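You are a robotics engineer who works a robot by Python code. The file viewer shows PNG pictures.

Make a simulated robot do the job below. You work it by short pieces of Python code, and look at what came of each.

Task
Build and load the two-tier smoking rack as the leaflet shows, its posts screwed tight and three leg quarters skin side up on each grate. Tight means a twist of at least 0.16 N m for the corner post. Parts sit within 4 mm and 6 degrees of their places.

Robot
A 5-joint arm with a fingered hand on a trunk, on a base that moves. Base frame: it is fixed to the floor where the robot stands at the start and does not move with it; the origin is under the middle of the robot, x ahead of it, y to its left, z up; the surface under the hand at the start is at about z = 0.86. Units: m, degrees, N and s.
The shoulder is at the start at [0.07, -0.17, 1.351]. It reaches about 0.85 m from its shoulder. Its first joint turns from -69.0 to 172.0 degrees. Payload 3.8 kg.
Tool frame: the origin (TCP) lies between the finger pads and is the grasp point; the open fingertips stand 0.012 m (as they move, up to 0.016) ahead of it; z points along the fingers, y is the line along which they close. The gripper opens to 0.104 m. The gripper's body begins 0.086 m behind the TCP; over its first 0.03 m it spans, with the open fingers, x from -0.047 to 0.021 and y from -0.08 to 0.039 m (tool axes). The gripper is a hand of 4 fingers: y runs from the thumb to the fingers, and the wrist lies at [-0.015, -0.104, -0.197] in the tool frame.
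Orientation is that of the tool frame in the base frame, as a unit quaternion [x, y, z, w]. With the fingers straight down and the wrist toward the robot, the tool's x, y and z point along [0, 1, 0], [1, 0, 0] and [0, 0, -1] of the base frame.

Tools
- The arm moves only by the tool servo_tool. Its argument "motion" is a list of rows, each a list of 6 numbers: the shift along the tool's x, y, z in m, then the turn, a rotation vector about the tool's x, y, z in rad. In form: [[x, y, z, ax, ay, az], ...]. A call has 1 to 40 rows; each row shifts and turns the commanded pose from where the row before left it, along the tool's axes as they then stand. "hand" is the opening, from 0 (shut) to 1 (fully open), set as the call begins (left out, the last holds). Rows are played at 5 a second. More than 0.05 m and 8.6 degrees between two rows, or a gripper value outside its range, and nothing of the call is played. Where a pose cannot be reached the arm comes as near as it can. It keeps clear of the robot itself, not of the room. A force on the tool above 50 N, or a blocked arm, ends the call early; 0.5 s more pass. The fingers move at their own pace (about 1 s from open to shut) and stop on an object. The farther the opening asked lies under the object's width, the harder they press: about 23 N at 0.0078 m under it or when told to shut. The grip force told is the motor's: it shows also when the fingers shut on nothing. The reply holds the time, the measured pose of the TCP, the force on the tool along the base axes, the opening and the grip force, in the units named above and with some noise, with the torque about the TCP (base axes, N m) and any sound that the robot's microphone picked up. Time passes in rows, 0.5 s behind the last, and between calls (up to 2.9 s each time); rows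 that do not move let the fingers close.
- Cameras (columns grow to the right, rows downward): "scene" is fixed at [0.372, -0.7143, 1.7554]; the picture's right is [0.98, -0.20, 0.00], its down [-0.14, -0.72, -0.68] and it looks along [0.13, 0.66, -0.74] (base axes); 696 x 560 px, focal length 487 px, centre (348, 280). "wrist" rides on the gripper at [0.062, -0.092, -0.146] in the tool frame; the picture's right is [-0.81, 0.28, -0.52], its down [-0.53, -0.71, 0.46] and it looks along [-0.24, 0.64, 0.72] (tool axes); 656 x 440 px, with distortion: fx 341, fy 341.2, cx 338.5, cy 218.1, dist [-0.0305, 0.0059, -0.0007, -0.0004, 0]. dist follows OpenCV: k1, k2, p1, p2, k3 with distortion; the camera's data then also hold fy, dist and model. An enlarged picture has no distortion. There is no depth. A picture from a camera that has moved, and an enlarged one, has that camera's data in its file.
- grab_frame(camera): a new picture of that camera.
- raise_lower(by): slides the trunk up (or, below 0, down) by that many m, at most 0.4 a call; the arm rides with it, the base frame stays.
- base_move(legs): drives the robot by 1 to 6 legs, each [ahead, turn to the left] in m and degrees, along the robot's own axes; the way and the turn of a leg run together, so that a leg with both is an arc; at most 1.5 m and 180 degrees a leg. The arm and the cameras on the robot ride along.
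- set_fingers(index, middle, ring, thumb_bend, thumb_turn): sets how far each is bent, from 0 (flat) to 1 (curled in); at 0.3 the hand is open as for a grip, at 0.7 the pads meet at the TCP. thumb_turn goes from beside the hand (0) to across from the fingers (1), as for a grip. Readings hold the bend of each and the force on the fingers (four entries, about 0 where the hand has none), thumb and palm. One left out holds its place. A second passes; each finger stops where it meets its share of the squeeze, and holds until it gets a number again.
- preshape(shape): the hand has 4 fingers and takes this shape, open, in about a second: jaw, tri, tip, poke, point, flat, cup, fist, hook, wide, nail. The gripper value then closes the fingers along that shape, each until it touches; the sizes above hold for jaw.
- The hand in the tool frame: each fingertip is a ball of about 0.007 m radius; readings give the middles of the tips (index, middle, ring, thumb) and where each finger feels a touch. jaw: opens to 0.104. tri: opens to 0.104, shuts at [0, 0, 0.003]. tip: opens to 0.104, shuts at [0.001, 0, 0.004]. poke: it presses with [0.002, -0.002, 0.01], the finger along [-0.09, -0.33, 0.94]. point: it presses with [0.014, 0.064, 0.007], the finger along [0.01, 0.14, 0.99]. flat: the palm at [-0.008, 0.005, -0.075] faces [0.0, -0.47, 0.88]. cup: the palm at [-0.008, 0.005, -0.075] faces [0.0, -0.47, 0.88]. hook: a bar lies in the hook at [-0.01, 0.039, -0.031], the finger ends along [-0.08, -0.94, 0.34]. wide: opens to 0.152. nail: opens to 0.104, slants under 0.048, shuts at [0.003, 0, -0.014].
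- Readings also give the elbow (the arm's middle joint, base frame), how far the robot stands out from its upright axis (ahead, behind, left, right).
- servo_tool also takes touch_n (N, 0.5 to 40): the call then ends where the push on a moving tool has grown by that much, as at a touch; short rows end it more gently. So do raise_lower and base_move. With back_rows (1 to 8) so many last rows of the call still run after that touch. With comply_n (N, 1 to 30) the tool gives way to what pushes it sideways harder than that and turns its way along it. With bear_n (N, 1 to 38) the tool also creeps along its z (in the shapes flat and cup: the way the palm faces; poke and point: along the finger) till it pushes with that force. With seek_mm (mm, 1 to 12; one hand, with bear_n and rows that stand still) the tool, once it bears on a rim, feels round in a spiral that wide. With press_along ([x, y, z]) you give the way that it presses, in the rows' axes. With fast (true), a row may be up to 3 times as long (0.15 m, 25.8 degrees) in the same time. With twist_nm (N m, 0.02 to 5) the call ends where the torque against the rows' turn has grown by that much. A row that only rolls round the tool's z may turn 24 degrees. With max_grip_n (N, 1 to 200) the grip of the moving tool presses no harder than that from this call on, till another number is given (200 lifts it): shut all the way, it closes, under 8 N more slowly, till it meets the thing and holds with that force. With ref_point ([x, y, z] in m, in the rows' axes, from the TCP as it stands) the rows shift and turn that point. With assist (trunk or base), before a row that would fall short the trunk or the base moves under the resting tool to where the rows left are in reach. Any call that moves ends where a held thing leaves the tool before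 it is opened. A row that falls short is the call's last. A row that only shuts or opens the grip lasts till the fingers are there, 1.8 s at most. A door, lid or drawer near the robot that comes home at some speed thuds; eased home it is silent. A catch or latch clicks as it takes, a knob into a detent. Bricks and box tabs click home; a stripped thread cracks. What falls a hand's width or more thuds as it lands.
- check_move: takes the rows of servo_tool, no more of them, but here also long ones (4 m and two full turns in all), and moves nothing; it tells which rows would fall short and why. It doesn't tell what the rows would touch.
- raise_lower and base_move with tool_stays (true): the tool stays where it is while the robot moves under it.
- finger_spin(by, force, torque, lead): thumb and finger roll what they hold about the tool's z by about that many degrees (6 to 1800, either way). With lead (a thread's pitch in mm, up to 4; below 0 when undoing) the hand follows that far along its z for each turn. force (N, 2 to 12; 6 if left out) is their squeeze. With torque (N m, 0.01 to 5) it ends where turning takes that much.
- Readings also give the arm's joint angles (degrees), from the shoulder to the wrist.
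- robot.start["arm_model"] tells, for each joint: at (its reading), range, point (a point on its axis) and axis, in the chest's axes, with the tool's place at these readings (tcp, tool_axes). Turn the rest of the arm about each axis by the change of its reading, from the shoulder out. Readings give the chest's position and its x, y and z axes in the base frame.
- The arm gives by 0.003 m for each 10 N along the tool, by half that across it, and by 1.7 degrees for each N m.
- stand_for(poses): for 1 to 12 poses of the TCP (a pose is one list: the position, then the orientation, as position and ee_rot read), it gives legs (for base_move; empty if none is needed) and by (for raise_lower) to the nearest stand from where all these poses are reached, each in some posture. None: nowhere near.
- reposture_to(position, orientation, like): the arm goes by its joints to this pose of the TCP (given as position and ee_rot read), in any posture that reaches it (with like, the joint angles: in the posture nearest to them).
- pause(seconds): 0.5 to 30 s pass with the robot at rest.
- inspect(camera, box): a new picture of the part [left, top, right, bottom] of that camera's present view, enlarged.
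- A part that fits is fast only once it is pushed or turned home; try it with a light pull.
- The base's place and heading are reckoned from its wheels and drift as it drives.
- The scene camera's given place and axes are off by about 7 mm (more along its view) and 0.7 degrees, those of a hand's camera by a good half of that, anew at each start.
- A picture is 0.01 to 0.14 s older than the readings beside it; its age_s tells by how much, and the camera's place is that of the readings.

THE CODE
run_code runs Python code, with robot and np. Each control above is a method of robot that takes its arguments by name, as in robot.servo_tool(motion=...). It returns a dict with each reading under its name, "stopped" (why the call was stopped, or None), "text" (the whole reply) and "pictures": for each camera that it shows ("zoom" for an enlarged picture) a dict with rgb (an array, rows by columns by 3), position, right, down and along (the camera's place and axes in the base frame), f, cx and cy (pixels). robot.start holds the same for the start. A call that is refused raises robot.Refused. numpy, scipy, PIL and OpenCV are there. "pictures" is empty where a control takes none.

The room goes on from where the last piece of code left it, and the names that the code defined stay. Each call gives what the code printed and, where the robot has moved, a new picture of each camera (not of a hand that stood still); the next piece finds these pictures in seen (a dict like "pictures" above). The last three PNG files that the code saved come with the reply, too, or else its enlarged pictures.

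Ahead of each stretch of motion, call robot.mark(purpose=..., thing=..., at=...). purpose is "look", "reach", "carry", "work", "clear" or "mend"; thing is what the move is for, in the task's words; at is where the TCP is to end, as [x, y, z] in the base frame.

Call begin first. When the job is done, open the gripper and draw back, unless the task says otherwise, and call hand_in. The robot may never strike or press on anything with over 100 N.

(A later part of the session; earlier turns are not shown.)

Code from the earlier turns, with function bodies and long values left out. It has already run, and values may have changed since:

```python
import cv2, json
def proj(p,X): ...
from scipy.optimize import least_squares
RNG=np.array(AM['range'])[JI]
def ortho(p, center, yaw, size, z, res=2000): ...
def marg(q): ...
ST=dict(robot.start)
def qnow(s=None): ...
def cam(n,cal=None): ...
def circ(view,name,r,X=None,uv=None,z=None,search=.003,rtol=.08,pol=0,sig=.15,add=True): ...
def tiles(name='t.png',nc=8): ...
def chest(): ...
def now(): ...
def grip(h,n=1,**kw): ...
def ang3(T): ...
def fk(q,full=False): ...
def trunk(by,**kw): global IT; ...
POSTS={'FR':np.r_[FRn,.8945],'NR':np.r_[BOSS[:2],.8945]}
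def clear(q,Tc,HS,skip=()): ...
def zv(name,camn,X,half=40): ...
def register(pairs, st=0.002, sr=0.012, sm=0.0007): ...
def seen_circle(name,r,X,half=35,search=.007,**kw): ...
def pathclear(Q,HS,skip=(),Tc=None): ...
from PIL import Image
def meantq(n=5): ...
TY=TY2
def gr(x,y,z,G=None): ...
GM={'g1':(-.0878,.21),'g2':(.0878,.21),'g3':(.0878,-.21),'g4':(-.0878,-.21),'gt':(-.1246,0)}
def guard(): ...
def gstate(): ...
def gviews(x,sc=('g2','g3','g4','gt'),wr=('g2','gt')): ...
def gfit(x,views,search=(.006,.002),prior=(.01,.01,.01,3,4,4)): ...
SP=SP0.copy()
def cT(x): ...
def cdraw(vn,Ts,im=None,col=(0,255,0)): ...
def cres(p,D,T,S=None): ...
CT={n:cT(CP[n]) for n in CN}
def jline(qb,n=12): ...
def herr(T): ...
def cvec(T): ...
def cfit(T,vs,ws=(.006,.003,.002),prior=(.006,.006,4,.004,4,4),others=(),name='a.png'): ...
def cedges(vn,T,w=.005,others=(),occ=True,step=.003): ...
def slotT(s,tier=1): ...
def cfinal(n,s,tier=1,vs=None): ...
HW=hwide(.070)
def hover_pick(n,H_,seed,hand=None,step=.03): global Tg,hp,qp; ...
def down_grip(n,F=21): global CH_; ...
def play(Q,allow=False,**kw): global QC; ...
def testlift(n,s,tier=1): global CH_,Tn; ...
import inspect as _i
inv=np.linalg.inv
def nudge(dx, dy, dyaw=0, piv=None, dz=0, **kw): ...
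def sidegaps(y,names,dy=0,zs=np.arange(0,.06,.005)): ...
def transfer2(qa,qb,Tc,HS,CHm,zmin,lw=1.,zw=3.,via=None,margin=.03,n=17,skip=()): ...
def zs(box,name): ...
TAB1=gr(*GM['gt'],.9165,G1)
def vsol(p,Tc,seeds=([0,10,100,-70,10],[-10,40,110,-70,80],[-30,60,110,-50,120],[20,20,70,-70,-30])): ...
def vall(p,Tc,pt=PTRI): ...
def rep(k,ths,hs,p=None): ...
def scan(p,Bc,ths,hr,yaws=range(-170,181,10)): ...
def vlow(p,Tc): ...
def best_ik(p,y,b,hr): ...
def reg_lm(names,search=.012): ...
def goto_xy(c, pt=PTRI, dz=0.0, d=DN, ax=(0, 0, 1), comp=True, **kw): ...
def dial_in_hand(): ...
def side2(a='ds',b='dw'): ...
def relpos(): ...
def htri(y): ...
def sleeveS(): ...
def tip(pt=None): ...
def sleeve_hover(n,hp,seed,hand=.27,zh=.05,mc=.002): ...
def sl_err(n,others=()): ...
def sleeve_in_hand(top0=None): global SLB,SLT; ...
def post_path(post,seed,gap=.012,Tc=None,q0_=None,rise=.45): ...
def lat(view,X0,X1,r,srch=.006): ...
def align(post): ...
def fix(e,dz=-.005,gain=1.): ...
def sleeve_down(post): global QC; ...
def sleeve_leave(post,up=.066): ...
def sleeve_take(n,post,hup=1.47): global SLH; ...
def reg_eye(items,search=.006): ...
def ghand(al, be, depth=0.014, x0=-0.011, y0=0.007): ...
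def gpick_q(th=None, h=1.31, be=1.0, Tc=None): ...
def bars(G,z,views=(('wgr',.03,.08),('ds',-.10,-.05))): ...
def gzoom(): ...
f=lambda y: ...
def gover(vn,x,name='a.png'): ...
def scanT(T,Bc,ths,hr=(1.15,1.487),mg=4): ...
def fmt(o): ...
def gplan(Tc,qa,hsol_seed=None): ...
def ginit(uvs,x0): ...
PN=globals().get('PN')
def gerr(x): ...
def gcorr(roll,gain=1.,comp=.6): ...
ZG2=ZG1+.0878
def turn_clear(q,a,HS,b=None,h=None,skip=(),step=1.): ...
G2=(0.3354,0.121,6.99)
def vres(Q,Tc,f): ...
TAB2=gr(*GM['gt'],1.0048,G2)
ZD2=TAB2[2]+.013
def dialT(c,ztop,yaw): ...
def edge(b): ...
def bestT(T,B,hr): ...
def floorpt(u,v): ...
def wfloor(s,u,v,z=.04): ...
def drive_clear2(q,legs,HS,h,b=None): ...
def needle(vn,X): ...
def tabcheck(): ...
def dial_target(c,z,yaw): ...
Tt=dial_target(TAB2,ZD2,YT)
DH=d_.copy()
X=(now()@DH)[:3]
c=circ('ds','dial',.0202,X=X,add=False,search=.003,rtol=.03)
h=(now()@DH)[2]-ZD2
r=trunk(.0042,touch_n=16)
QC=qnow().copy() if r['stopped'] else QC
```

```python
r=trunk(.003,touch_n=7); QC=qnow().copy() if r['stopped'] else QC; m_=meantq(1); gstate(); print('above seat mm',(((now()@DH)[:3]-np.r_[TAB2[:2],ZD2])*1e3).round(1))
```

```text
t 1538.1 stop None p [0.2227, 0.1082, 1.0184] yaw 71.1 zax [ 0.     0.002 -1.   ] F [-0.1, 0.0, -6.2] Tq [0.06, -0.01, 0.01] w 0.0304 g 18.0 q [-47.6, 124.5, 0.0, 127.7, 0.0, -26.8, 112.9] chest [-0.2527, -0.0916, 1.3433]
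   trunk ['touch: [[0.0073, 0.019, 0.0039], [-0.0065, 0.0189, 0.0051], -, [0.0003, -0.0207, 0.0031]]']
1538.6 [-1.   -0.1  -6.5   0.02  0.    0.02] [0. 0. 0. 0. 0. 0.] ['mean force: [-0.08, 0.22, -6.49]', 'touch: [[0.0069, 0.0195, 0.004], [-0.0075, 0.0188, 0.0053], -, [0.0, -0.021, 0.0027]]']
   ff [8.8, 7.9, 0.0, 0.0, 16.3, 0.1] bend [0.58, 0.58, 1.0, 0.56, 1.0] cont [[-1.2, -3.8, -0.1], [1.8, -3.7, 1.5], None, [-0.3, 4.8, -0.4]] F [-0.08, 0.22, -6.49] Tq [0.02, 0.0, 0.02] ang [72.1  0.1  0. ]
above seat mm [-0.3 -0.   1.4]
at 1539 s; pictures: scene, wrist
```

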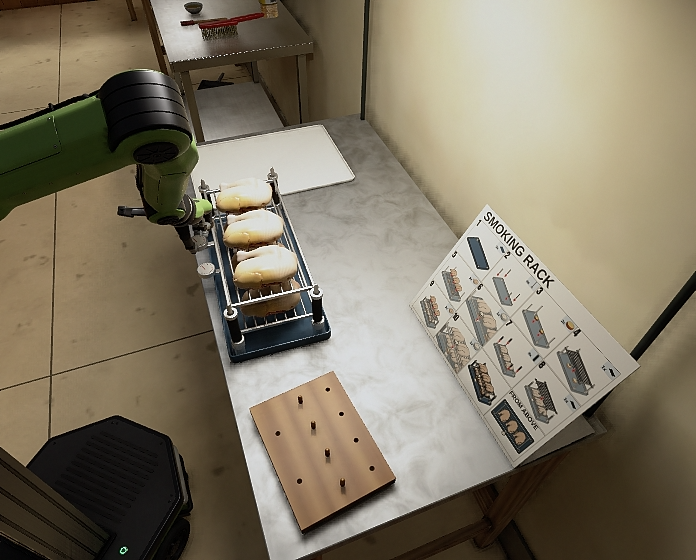

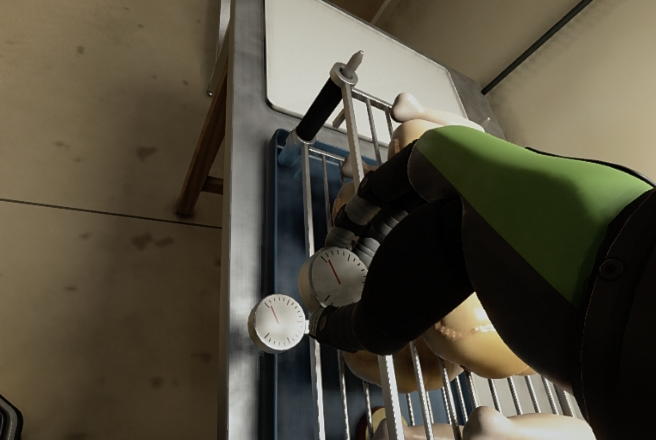

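```python
guard(); robot.mark(purpose='clear',thing='dial thermometer',at=(now()[:3,3]+[0,0,.135]).tolist())
grip(.52,n=3,max_grip_n=200); gstate(); assert max(ST['finger forces'])<1
r=trunk(.135); QC=qnow().copy() if r['stopped'] else QC; print(now()[:3,3])
```

```text
t 1540.8 stop None p [0.2219, 0.1074, 1.0192] yaw 71.1 zax [ 0.     0.002 -1.   ] F [0.4, 0.1, -0.1] Tq [0.0, 0.0, -0.02] w 0.0546 g 0.1 q [-47.6, 124.7, 0.0, 127.8, 0.0, -26.8, 113.1] chest [-0.2534, -0.0915, 1.3454]
    [0.0, 0.1, 0.1, 0.0, 0.0, 0.0] [[0.009, 0.0341, 0.0037], [-0.009, 0.0336, 0.0046], [-0.0254, -0.0071, -0.0556], [0.0001, -0.0364, 0.0027]] ['mean force: [0.17, 0.27, -1.39]']
   ff [0.0, 0.1, 0.1, 0.0, 0.0, 0.0] bend [0.49, 0.49, 0.95, 0.49, 1.0] cont None F [0.17, 0.27, -1.39] Tq [0.0, 0.0, -0.02] ang [72.1  0.1  0. ]
t 1542.9 stop None p [0.2227, 0.1053, 1.1534] yaw 71.1 zax [ 0.     0.002 -1.   ] F [0.4, 0.0, -0.2] Tq [0.02, -0.01, 0.01] w 0.0546 g 0.1 q [-47.7, 124.4, 0.0, 127.6, 0.0, -26.7, 112.9] chest [-0.2517, -0.0932, 1.4796]
   trunk []
[0.2115 0.1063 1.1535]
at 1543 s; pictures: scene, wrist
```

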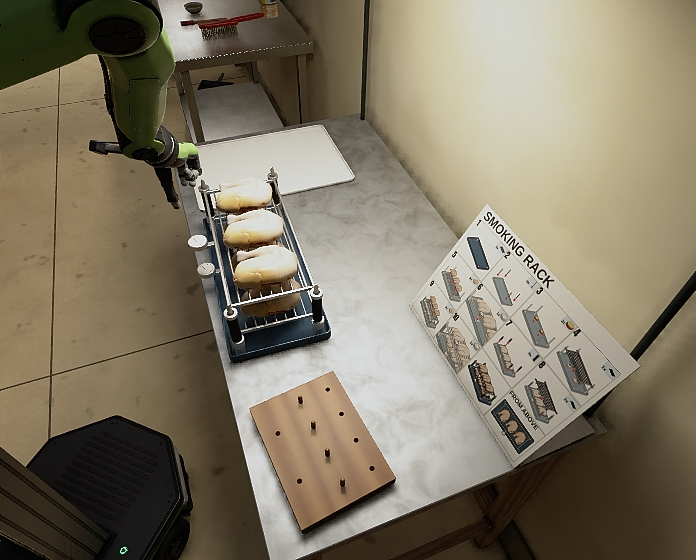

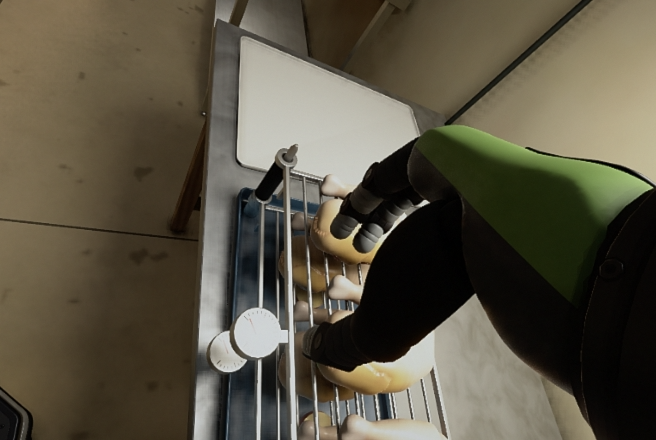

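```python
x_=gfit(np.array([*G2[:2],1.0048,G2[2],0,0]),gviews(np.array([*G2[:2],1.0048,G2[2],0,0]),('g1','g2','g3','g4'),('g1',)),search=(.003,.0015)); print(x_,gerr(x_))
Image.open('t.png').save('b.png')
for nm,X in(('upper',np.r_[TAB2[:2],ZD2]),('lower',np.r_[TAB1[:2],TAB1[2]+.013])):
    zv('ds','scene',X,20); c=circ('ds',nm,.0202,X=X,add=False,search=.004,rtol=.03); print(nm,((c-X)*1e3).round(1),needle('ds',c)[0])
X=np.r_[TAB2[:2],ZD2]; c=seen_circle('dial',.0202,X,rtol=.03,search=.004); print('upper, wrist',((c-X)*1e3).round(1),needle('wt',c)[0]); tiles()
r=robot.inspect(camera='scene',box=[150,160,390,372]); Image.fromarray(r['pictures']['zoom']['rgb'].astype(np.uint8)).resize((1044,922),Image.LANCZOS).save('a.png')
```

```text
grate [ 0.3358  0.1157  1.0105  6.9278  0.1024 -0.3439] res mm [-0.1  0.1  0.6  0.1  1.3 -0.2 -0.5  0.3 -0.2 -0.7]
[ 0.3358  0.1157  1.0105  6.9278  0.1024 -0.3439] {'g1': [0.0, -6.6, np.float64(-27.6)], 'g2': [-0.3, -5.9, np.float64(-27.9)], 'g3': [0.5, -6.2, np.float64(-25.4)], 'g4': [0.7, -6.6, np.float64(-25.1)]}
upper [-0.1  2.7  0. ] 121.7
lower [0.  1.3 0. ] 121.3
upper, wrist [1.4 0.1 0. ] 120.6
at 1543 s; pictures: b.png, t.png, a.png
```

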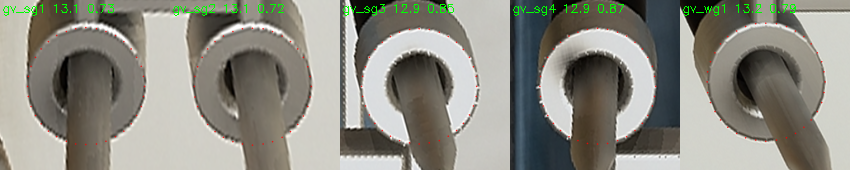

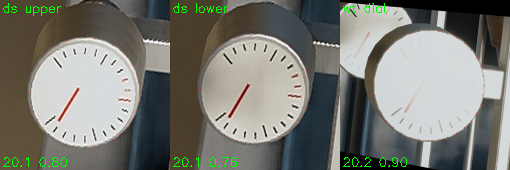

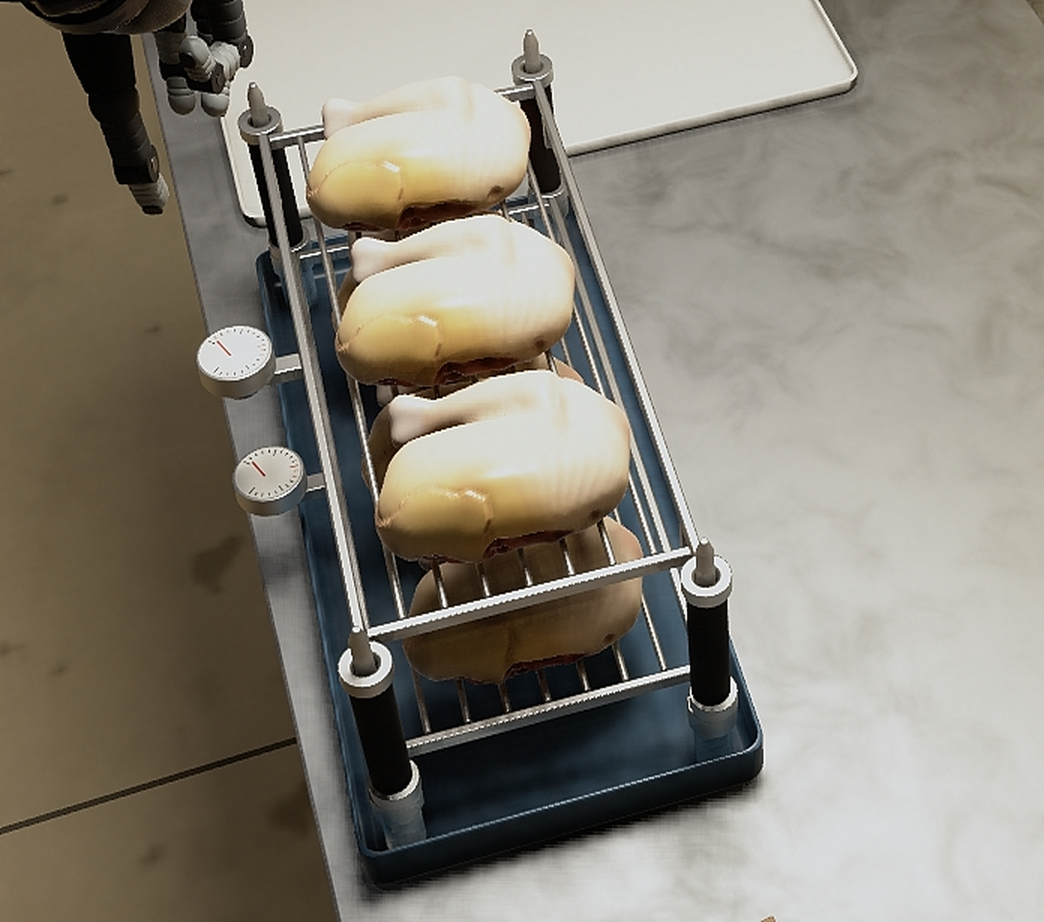

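```python
ims=[]
for n in('g1','g2','g3','g4'):
    X=gr(*GM[n],1.0048,G2); zv('ds','scene',X,20); c=circ('ds',n,.013,X=X,add=False,search=.003,rtol=.03); print(n,((c-X)*1e3).round(1),'vs post',((c[:2]-POSTS[PN[n]][:2])*1e3).round(1))
    p=cam('ds'); uv=proj(p,X-[0,0,.008])[0]; k=340/(p['f']/np.linalg.norm(X-p['position'])*.06)
    ims.append(cv2.warpAffine(np.clip((p['rgb']/255.)**.6*255,0,255).astype(np.uint8),np.array([[k,0,170-k*uv[0]],[0,k,170-k*uv[1]]]),(340,340),flags=cv2.INTER_CUBIC))
tiles(); Image.fromarray(np.hstack(ims)).save('a.png')
X=gr(*GM['g1'],1.0048,G2); p=zv('wt','wrist',X-[0,0,.008],22); Image.fromarray(np.clip((cam('wt')['rgb']/255.)**.7*255,0,255).astype(np.uint8)).save('b.png')
```

```text
g1 [-0.3  1.4  0. ] vs post [-0.9 -0. ]
g2 [0.3 0.9 0. ] vs post [-0.7  0.5]
g3 [-0.4  0.6  0. ] vs post [-0.1 -0.1]
g4 [-0.4  1.1  0. ] vs post [ 0.1 -0.3]
at 1543 s; pictures: t.png, a.png, b.png
```

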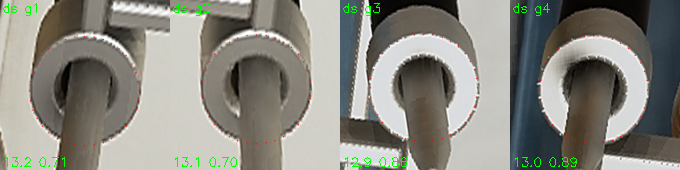

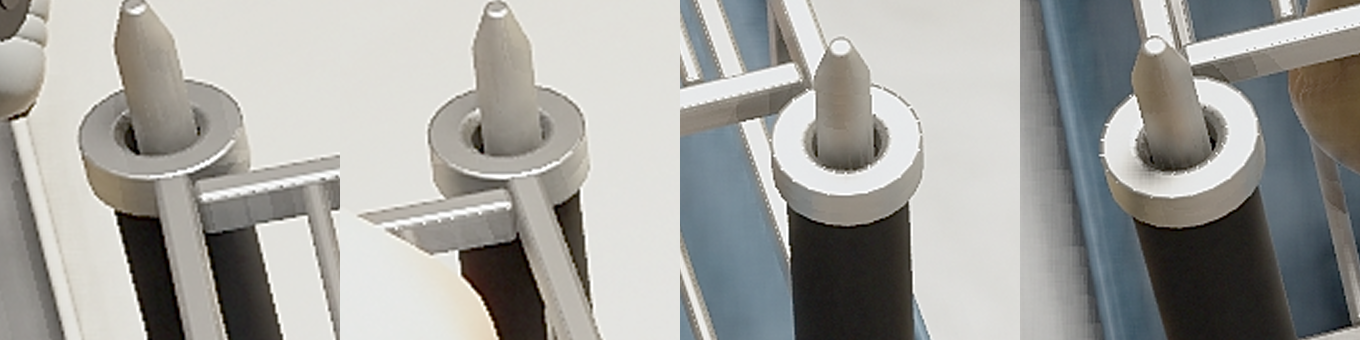

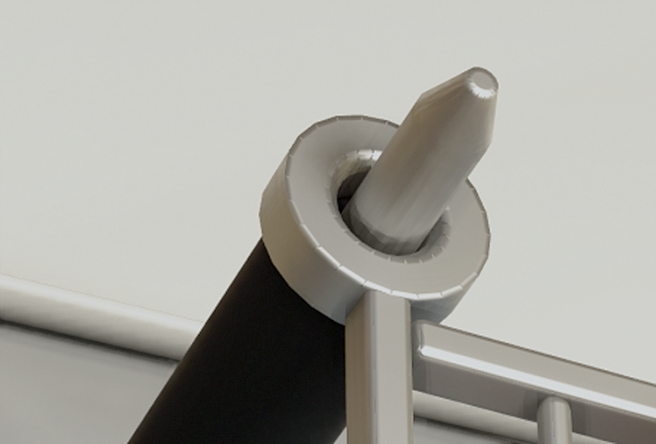

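```python
GT2=np.array([0.3354,0.122]); out={}
for n,s in(('c3','R'),('c2','M'),('c6','L')):
    x=cvec(CT[n]); x[1]+=.001; x[3]=ZG2; x[4:]=0; T=cT(x); zv('cs'+s,'scene',T[:3,3]+[0,0,.025])
    T=cfit(T,['cs'+s],ws=(.002,.0015,.001),prior=(.004,.004,3,.0001,.1,.1),others=[CT[k] for k in CT if k!=n],name=f'f{s}.png'); out[n]=T
    d=cvec(T)-cvec(slotT(s,2)); print(n,s,'error mm',(d[:2]*1e3).round(1),'deg',d[2].round(1))
Image.fromarray(np.hstack([np.array(Image.open(f'f{s}.png').resize((490,420))) for s in 'RML'])).save('a.png')
# same marks on the three quarters, seen in each slot's own frame
ims=[]
for s in 'RML':
    c=slotT(s,2)[:3,3]; ims.append(np.clip(ortho(cam('cs'+s),c[:2],TY,(.16,.18),ZG2+.02,res=3000),0,255).astype(np.uint8))
Image.fromarray(np.hstack(ims)).save('b.png')
```

```text
chicken [ 0.3516 -0.0001  6.7329  1.0051 -0.0007 -0.0018] moved [ 0.2 -0.5 -0.7 -0.  -0.  -0. ] n [81] med 0.48
c3 R error mm [1.1 0.6] deg -0.1
   chicken [ 0.335   0.1225  6.8346  1.0051 -0.002   0.0052] moved [ 0.2 -0.8 -0.3  0.  -0.   0. ] n [100] med 0.38
c2 M error mm [-0.8  0.5] deg 0.0
   chicken [ 0.3208  0.2479  6.4618  1.0051  0.004  -0.0022] moved [ 0.2  0.1  0.1  0.   0.  -0. ] n [68] med 0.33
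c6 L error mm [-0.3  3.1] deg -0.4
at 1543 s; pictures: fL.png, a.png, b.png
```

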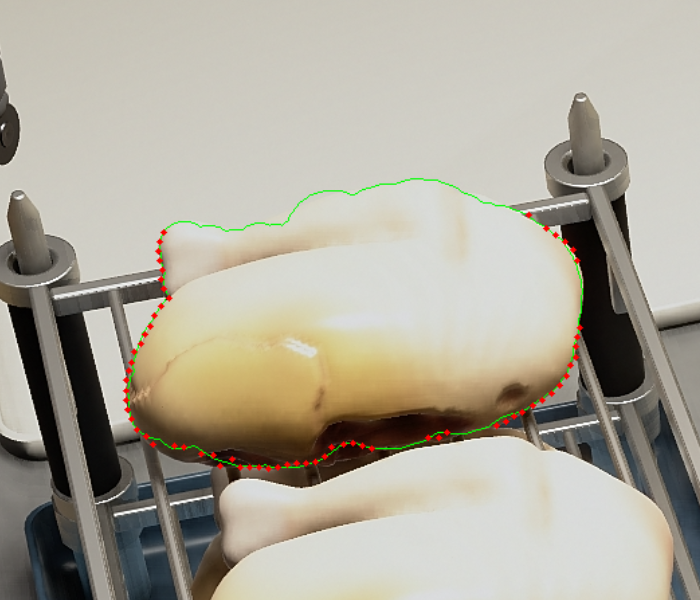

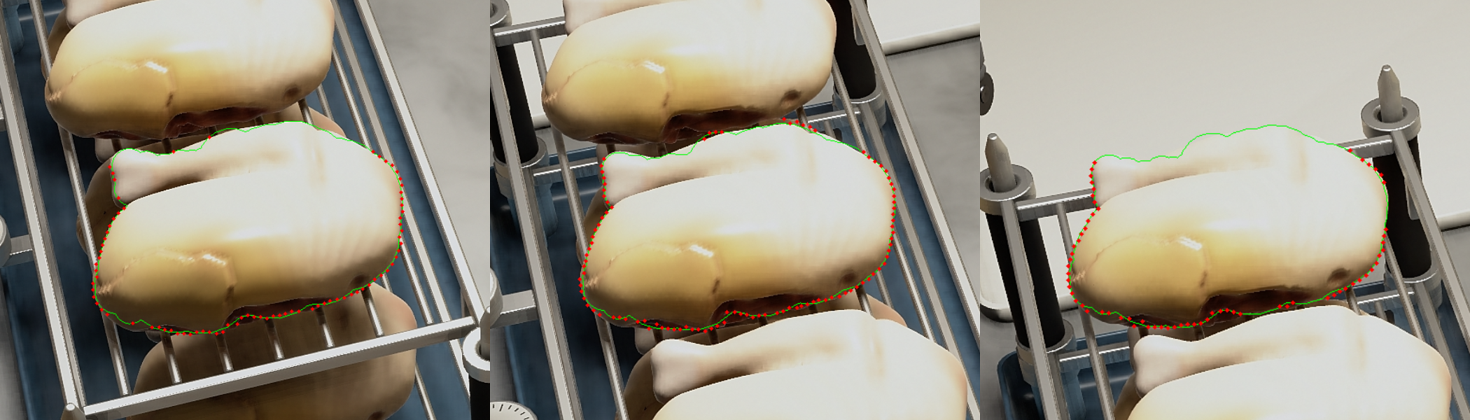

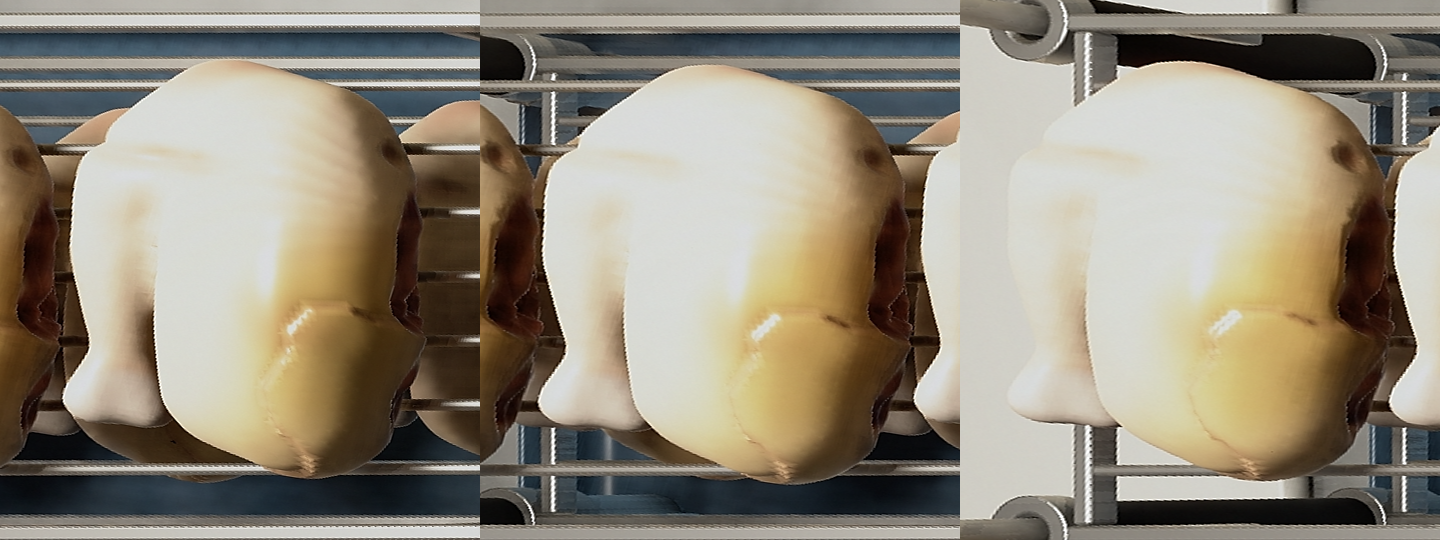

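```python
r=robot.inspect(camera='scene',box=[470,392,552,458]); LZ=r['pictures']['zoom']; a_=np.clip((LZ['rgb']/255.)**.7*255,0,255).astype(np.uint8)
Image.fromarray(cv2.resize(a_,None,fx=2,fy=2,interpolation=cv2.INTER_CUBIC)).save('a.png')
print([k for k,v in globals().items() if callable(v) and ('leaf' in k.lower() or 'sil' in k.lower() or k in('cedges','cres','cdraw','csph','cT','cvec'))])
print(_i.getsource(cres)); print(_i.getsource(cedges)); print(SP.shape)
```

```text
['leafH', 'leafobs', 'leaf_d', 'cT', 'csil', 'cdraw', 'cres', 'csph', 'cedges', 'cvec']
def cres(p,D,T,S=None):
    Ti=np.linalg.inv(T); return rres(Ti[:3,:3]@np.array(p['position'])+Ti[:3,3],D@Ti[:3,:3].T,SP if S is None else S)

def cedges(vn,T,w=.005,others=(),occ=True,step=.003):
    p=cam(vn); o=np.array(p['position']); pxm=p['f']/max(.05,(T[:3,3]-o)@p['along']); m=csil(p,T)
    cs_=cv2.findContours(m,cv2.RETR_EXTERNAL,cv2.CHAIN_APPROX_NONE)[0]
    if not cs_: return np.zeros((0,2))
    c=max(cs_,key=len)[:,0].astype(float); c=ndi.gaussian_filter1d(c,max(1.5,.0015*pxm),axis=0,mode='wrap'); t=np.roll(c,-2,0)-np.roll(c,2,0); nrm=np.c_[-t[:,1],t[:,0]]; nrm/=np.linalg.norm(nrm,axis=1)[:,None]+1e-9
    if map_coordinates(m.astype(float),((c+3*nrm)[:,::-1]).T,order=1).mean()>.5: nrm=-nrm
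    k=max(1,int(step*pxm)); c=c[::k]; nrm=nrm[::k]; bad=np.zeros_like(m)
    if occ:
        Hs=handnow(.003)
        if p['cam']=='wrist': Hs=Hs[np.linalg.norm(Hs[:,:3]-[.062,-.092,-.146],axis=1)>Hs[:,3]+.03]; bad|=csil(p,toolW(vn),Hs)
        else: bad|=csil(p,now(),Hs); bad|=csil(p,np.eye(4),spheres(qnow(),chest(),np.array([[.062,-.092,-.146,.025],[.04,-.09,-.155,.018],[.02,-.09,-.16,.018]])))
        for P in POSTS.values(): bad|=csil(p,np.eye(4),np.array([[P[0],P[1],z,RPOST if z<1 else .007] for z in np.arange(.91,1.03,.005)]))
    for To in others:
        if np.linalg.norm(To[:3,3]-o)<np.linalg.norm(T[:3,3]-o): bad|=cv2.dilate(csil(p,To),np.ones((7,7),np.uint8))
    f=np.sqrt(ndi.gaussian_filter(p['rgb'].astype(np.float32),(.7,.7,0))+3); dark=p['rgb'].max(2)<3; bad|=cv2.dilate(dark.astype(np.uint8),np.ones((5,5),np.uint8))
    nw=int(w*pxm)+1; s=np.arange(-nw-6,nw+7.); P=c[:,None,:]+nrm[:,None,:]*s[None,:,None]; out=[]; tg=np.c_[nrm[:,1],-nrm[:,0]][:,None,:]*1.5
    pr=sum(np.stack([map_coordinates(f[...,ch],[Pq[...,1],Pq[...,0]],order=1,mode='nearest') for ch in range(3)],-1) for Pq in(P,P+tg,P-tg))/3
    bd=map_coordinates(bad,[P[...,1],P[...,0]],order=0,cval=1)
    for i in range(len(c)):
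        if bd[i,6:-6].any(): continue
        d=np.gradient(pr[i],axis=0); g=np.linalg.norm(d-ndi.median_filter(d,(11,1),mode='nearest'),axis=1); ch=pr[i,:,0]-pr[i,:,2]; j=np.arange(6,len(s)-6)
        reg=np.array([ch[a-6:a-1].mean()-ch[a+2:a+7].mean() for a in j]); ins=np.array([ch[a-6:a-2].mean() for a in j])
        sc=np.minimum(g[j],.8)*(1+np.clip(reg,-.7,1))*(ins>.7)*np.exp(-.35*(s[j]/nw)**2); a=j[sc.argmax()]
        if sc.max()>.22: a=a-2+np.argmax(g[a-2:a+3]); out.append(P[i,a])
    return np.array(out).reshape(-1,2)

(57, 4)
at 1543 s; pictures: a.png
```

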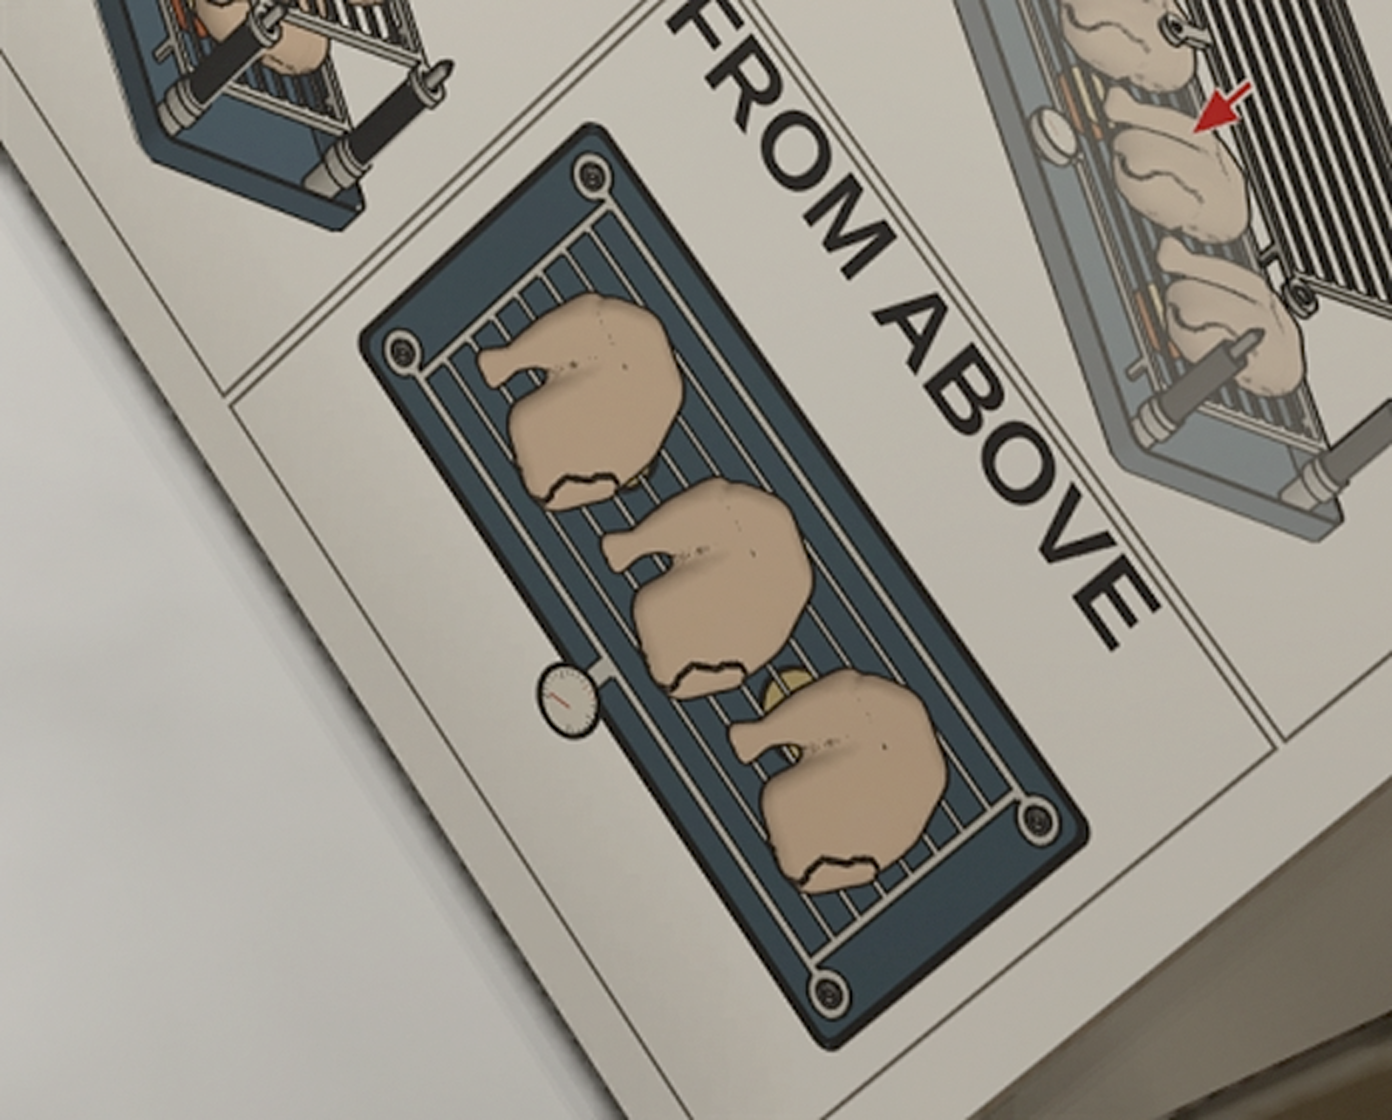

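```python
big=cv2.resize(a_,None,fx=2,fy=2,interpolation=cv2.INTER_CUBIC); K_=3200
def gpx(x,y): return (720-y*K_,330-x*K_)
src=np.float32([(401.5,353.5),(592.5,177),(1038,821),(829,993.5)]); dst=np.float32([gpx(*GM[n]) for n in('g1','g2','g3','g4')])
im=cv2.warpPerspective(big,cv2.getPerspectiveTransform(src,dst),(1440,660),flags=cv2.INTER_CUBIC); im0=im.copy()
Gi=inv(cT([*GT2,TY,0,0,0]))
def topmask(T):
    m=np.zeros((660,1440),np.uint8); C=(np.c_[SP[:,:3],np.ones(len(SP))]@(Gi@T).T)
    for c,r_ in zip(C,SP[:,3]): u=gpx(c[0],c[1]); cv2.circle(m,(int(u[0]*16),int(u[1]*16)),int(r_*K_*16),1,-1,8,4)
    return m
skin=((im0[...,0].astype(int)-im0[...,2]>28)&(im0[...,0]>110)).astype(np.uint8)
for n,s in(('c3','R'),('c2','M'),('c6','L')):
    for T,c in((slotT(s,2),(0,255,0)),(out[n],(255,0,0))):
        cv2.drawContours(im,cv2.findContours(topmask(T),cv2.RETR_EXTERNAL,cv2.CHAIN_APPROX_NONE)[0],-1,c,1)
Image.fromarray(im).save('a.png')
```

```text
at 1543 s; pictures: a.png
```

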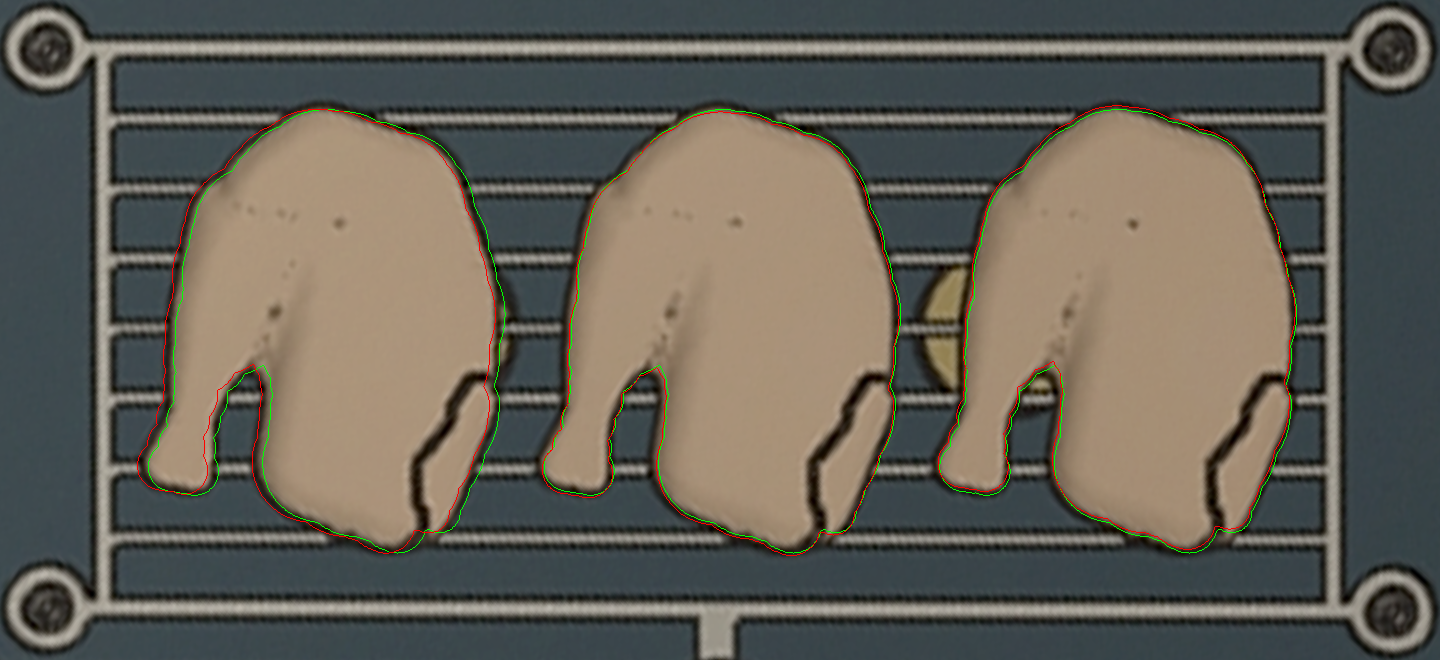

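```python
Gn=(0.3352,0.122,6.95)
prs=reg_eye([('g1',Gn,1.0048)],search=.004); X=gr(*GM['gt'],ZD2,Gn); prs.append((X,seen_circle('dial',.0202,X,rtol=.03,search=.004))); register(prs,st=.003,sr=.006,sm=.0004)
for n,s in(('c6','L'),('c2','M')):
    zv('cw','wrist',out[n][:3,3]+[-.04,0,.025],110)
    T=cfit(out[n],['cw'],ws=(.003,.002,.001),prior=(.004,.004,.5,.0001,.1,.1),others=[out[k] for k in out if k!=n],name=f'f{s}.png'); d=cvec(T)-cvec(slotT(s,2)); print(n,'wrist',(d[:2]*1e3).round(1),d[2].round(1))
Image.fromarray(np.hstack([np.array(Image.open(f'f{s}.png')) for s in 'LM'])).save('a.png')
```

```text
g1 [ 2.7 -2.7  0. ]
   registered [-0.72 -0.4   0.26] res [array([ 0. , -0.8]), array([-0. ,  0.8])] base [-0.2618 -0.0999 57.2868]
   chicken [ 0.3194  0.2472  6.6257  1.0051  0.003  -0.0084] moved [-1.4 -0.8  0.2 -0.  -0.  -0. ] n [68] med 0.67
c6 wrist [-1.7  2.3] -0.2
   chicken [ 0.335   0.1236  6.8249  1.0051 -0.0017  0.0057] moved [ 0.   1.1 -0.   0.   0.   0. ] n [20] med 0.64
c2 wrist [-0.8  1.6] -0.0
at 1543 s; pictures: fL.png, fM.png, a.png
```

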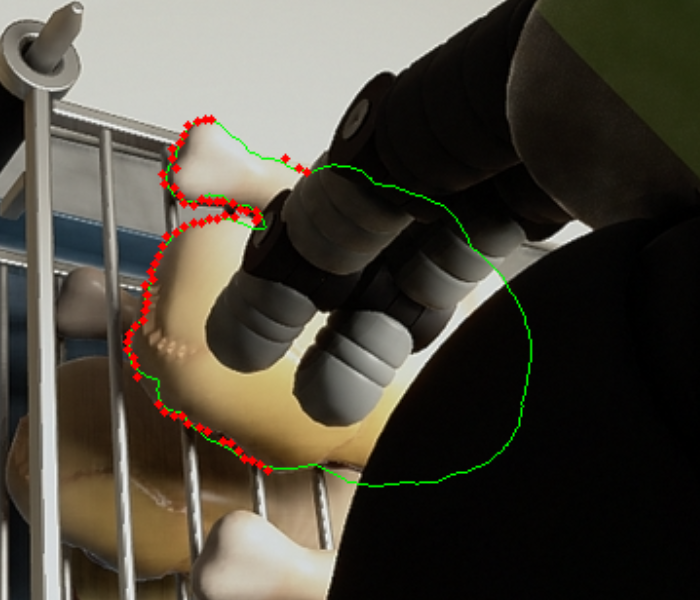

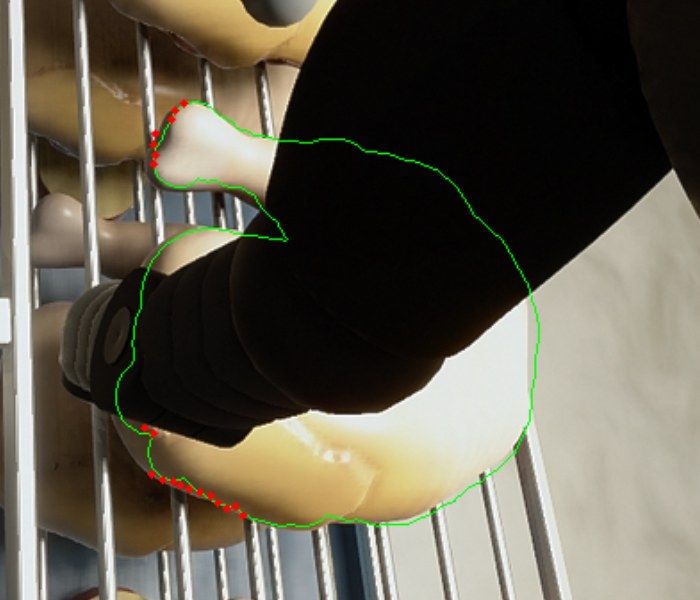

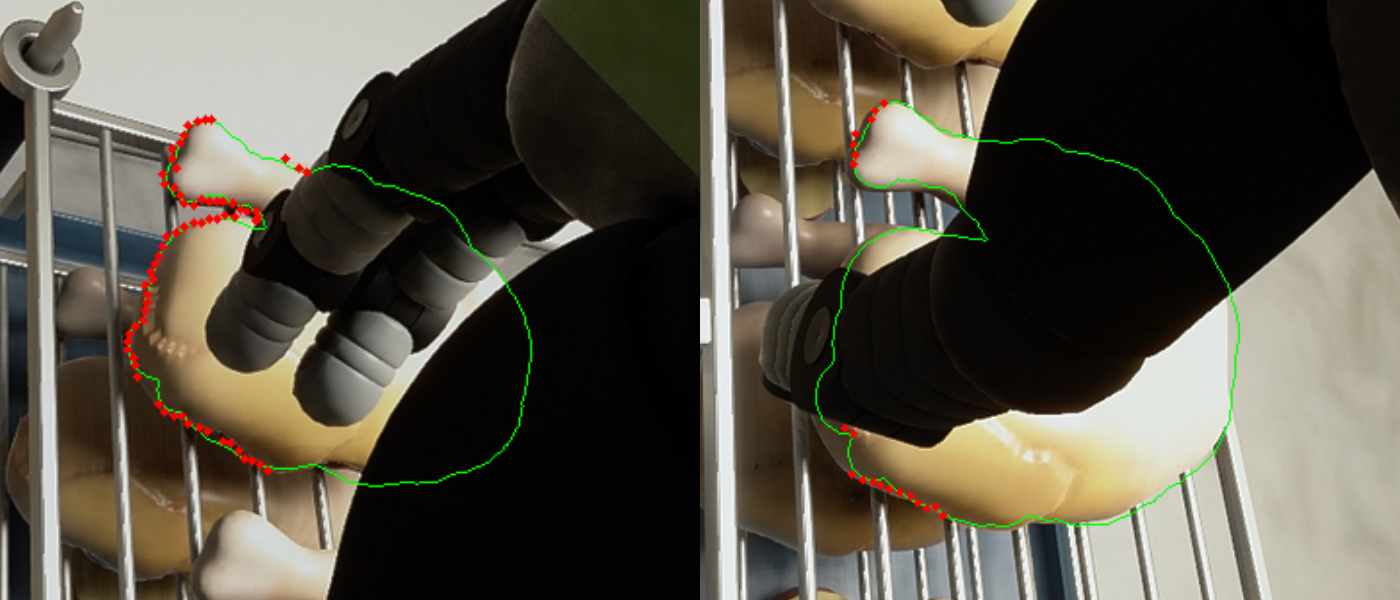

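```python
guard(); Tc=chest(); p1=now()[:3,3]+[-.06,-.03,.06]
qe=least_squares(lambda q:np.r_[((Tc@fk(q))[:3,3]-p1)*1e3,(q-QC)*.3,3*np.maximum(0,RNG[:,0]+12-q),3*np.maximum(0,q-RNG[:,1]+12)],QC).x
Q=jline(qe,10); print(qe,(Tc@fk(qe))[:3,3],ang3(Tc@fk(qe)),pathclear(Q,HW),clear(qe,Tc,HW),marg(qe)); assert pathclear(Q,HW)[0]>.05
robot.mark(purpose='clear',thing='smoking rack',at=(Tc@fk(qe))[:3,3].tolist())
r=play(Q,step=.025,ang=5,hold=2,free=False,hand=1.0); print(ST['width'],ST['finger forces'])
```

```text
[-43.1079 118.5809 109.3072  37.3413 112.4868] [0.1488 0.0811 1.2116] (np.float64(97.64916446111997), np.float64(-2.5189912641275387), np.float64(36.568466848491624)) (0.1127, 'c6') (0.1869, 'c6') 22.892058411714196
t 1545.6 stop None p [0.1614, 0.0816, 1.2127] yaw 96.5 zax [-0.588 -0.103 -0.802] F [0.2, 0.3, -1.2] Tq [0.01, 0.0, 0.01] w 0.0965 g 0.1 q [-42.9, 118.7, 0.0, 109.4, 0.0, 37.3, 112.7] chest [-0.2525, -0.0915, 1.4788]
   rows 12 now [0.1487 0.082  1.2126] err [-0.6 -0.9  0.8  0.3  0.7 -0.4] ['mean force: [-0.18, 0.57, 0.23]']
0.0965 [0.0, 0.1, 0.0, 0.0, 0.0, 0.0]
at 1546 s; pictures: scene, wrist
```

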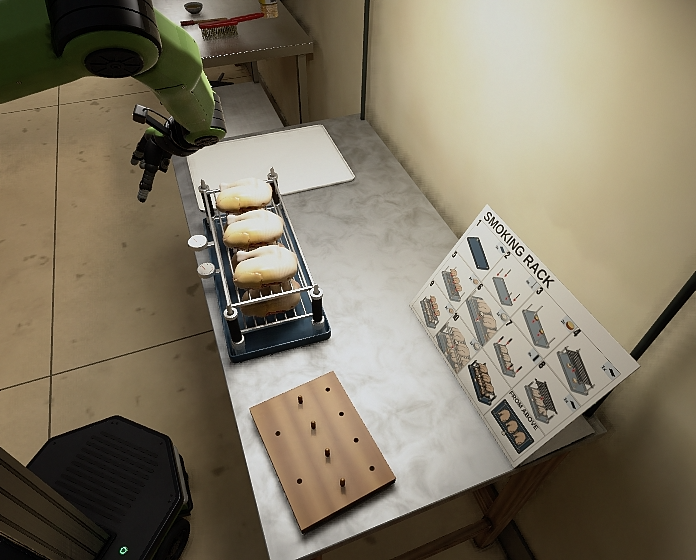

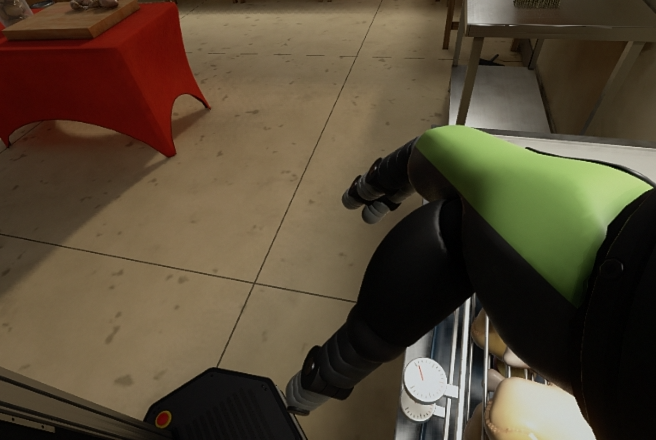

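```python
s0=robot.start['pictures']['scene']['rgb'].astype(np.uint8); s1=robot.grab_frame(camera='scene')['pictures']['scene']['rgb'].astype(np.uint8)
g0=cv2.cvtColor(s0,cv2.COLOR_RGB2GRAY); g1_=cv2.cvtColor(s1,cv2.COLOR_RGB2GRAY)
Image.fromarray(np.hstack([s0,np.dstack([g0,g1_,g1_])])).save('a.png')
zv('cs','scene',CT['c5'][:3,3]+[0,0,.025]); im=cdraw('cs',[CT['c5']]); Image.fromarray(np.clip((im/255.)**.6*255,0,255).astype(np.uint8)).save('b.png')
print({n:(((cvec(CT[n])-cvec(slotT(s,1)))[:3])*[1e3,1e3,1]).round(1).tolist() for n,s in(('c4','L'),('c1','M'),('c5','R'))})
```

```text
{'c4': [-0.7, -1.1, -0.8], 'c1': [-1.9, 1.5, 0.1], 'c5': [1.0, -0.5, 0.0]}
at 1549 s; pictures: a.png, b.png
```

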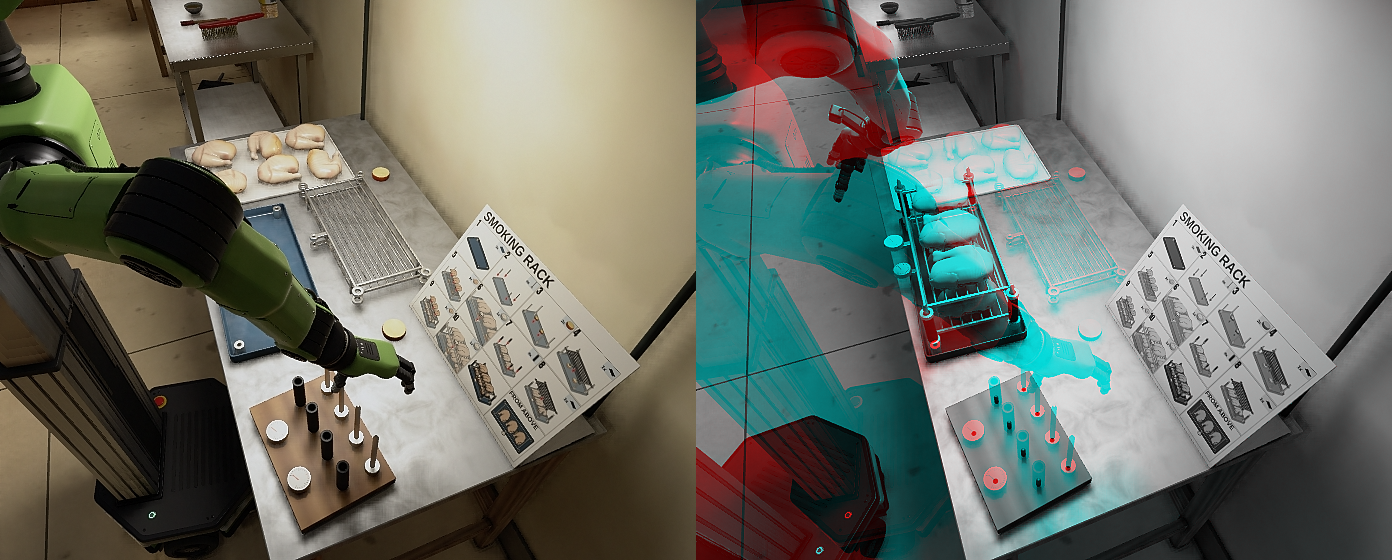

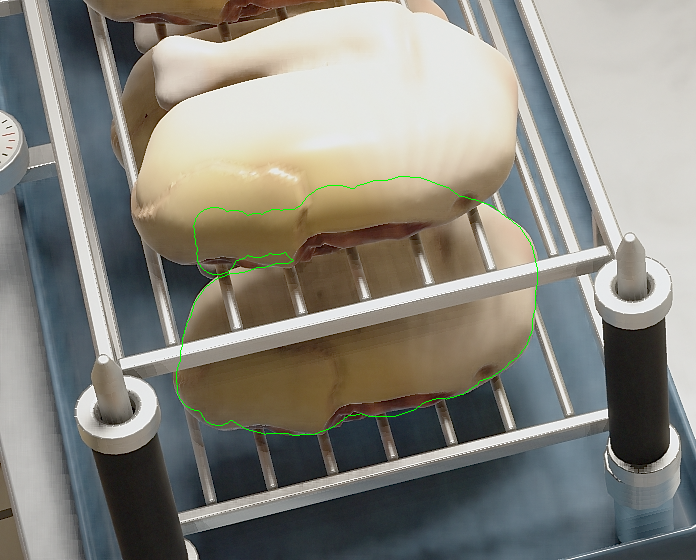

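Request:
hand_in()

```text
Handed in.
```

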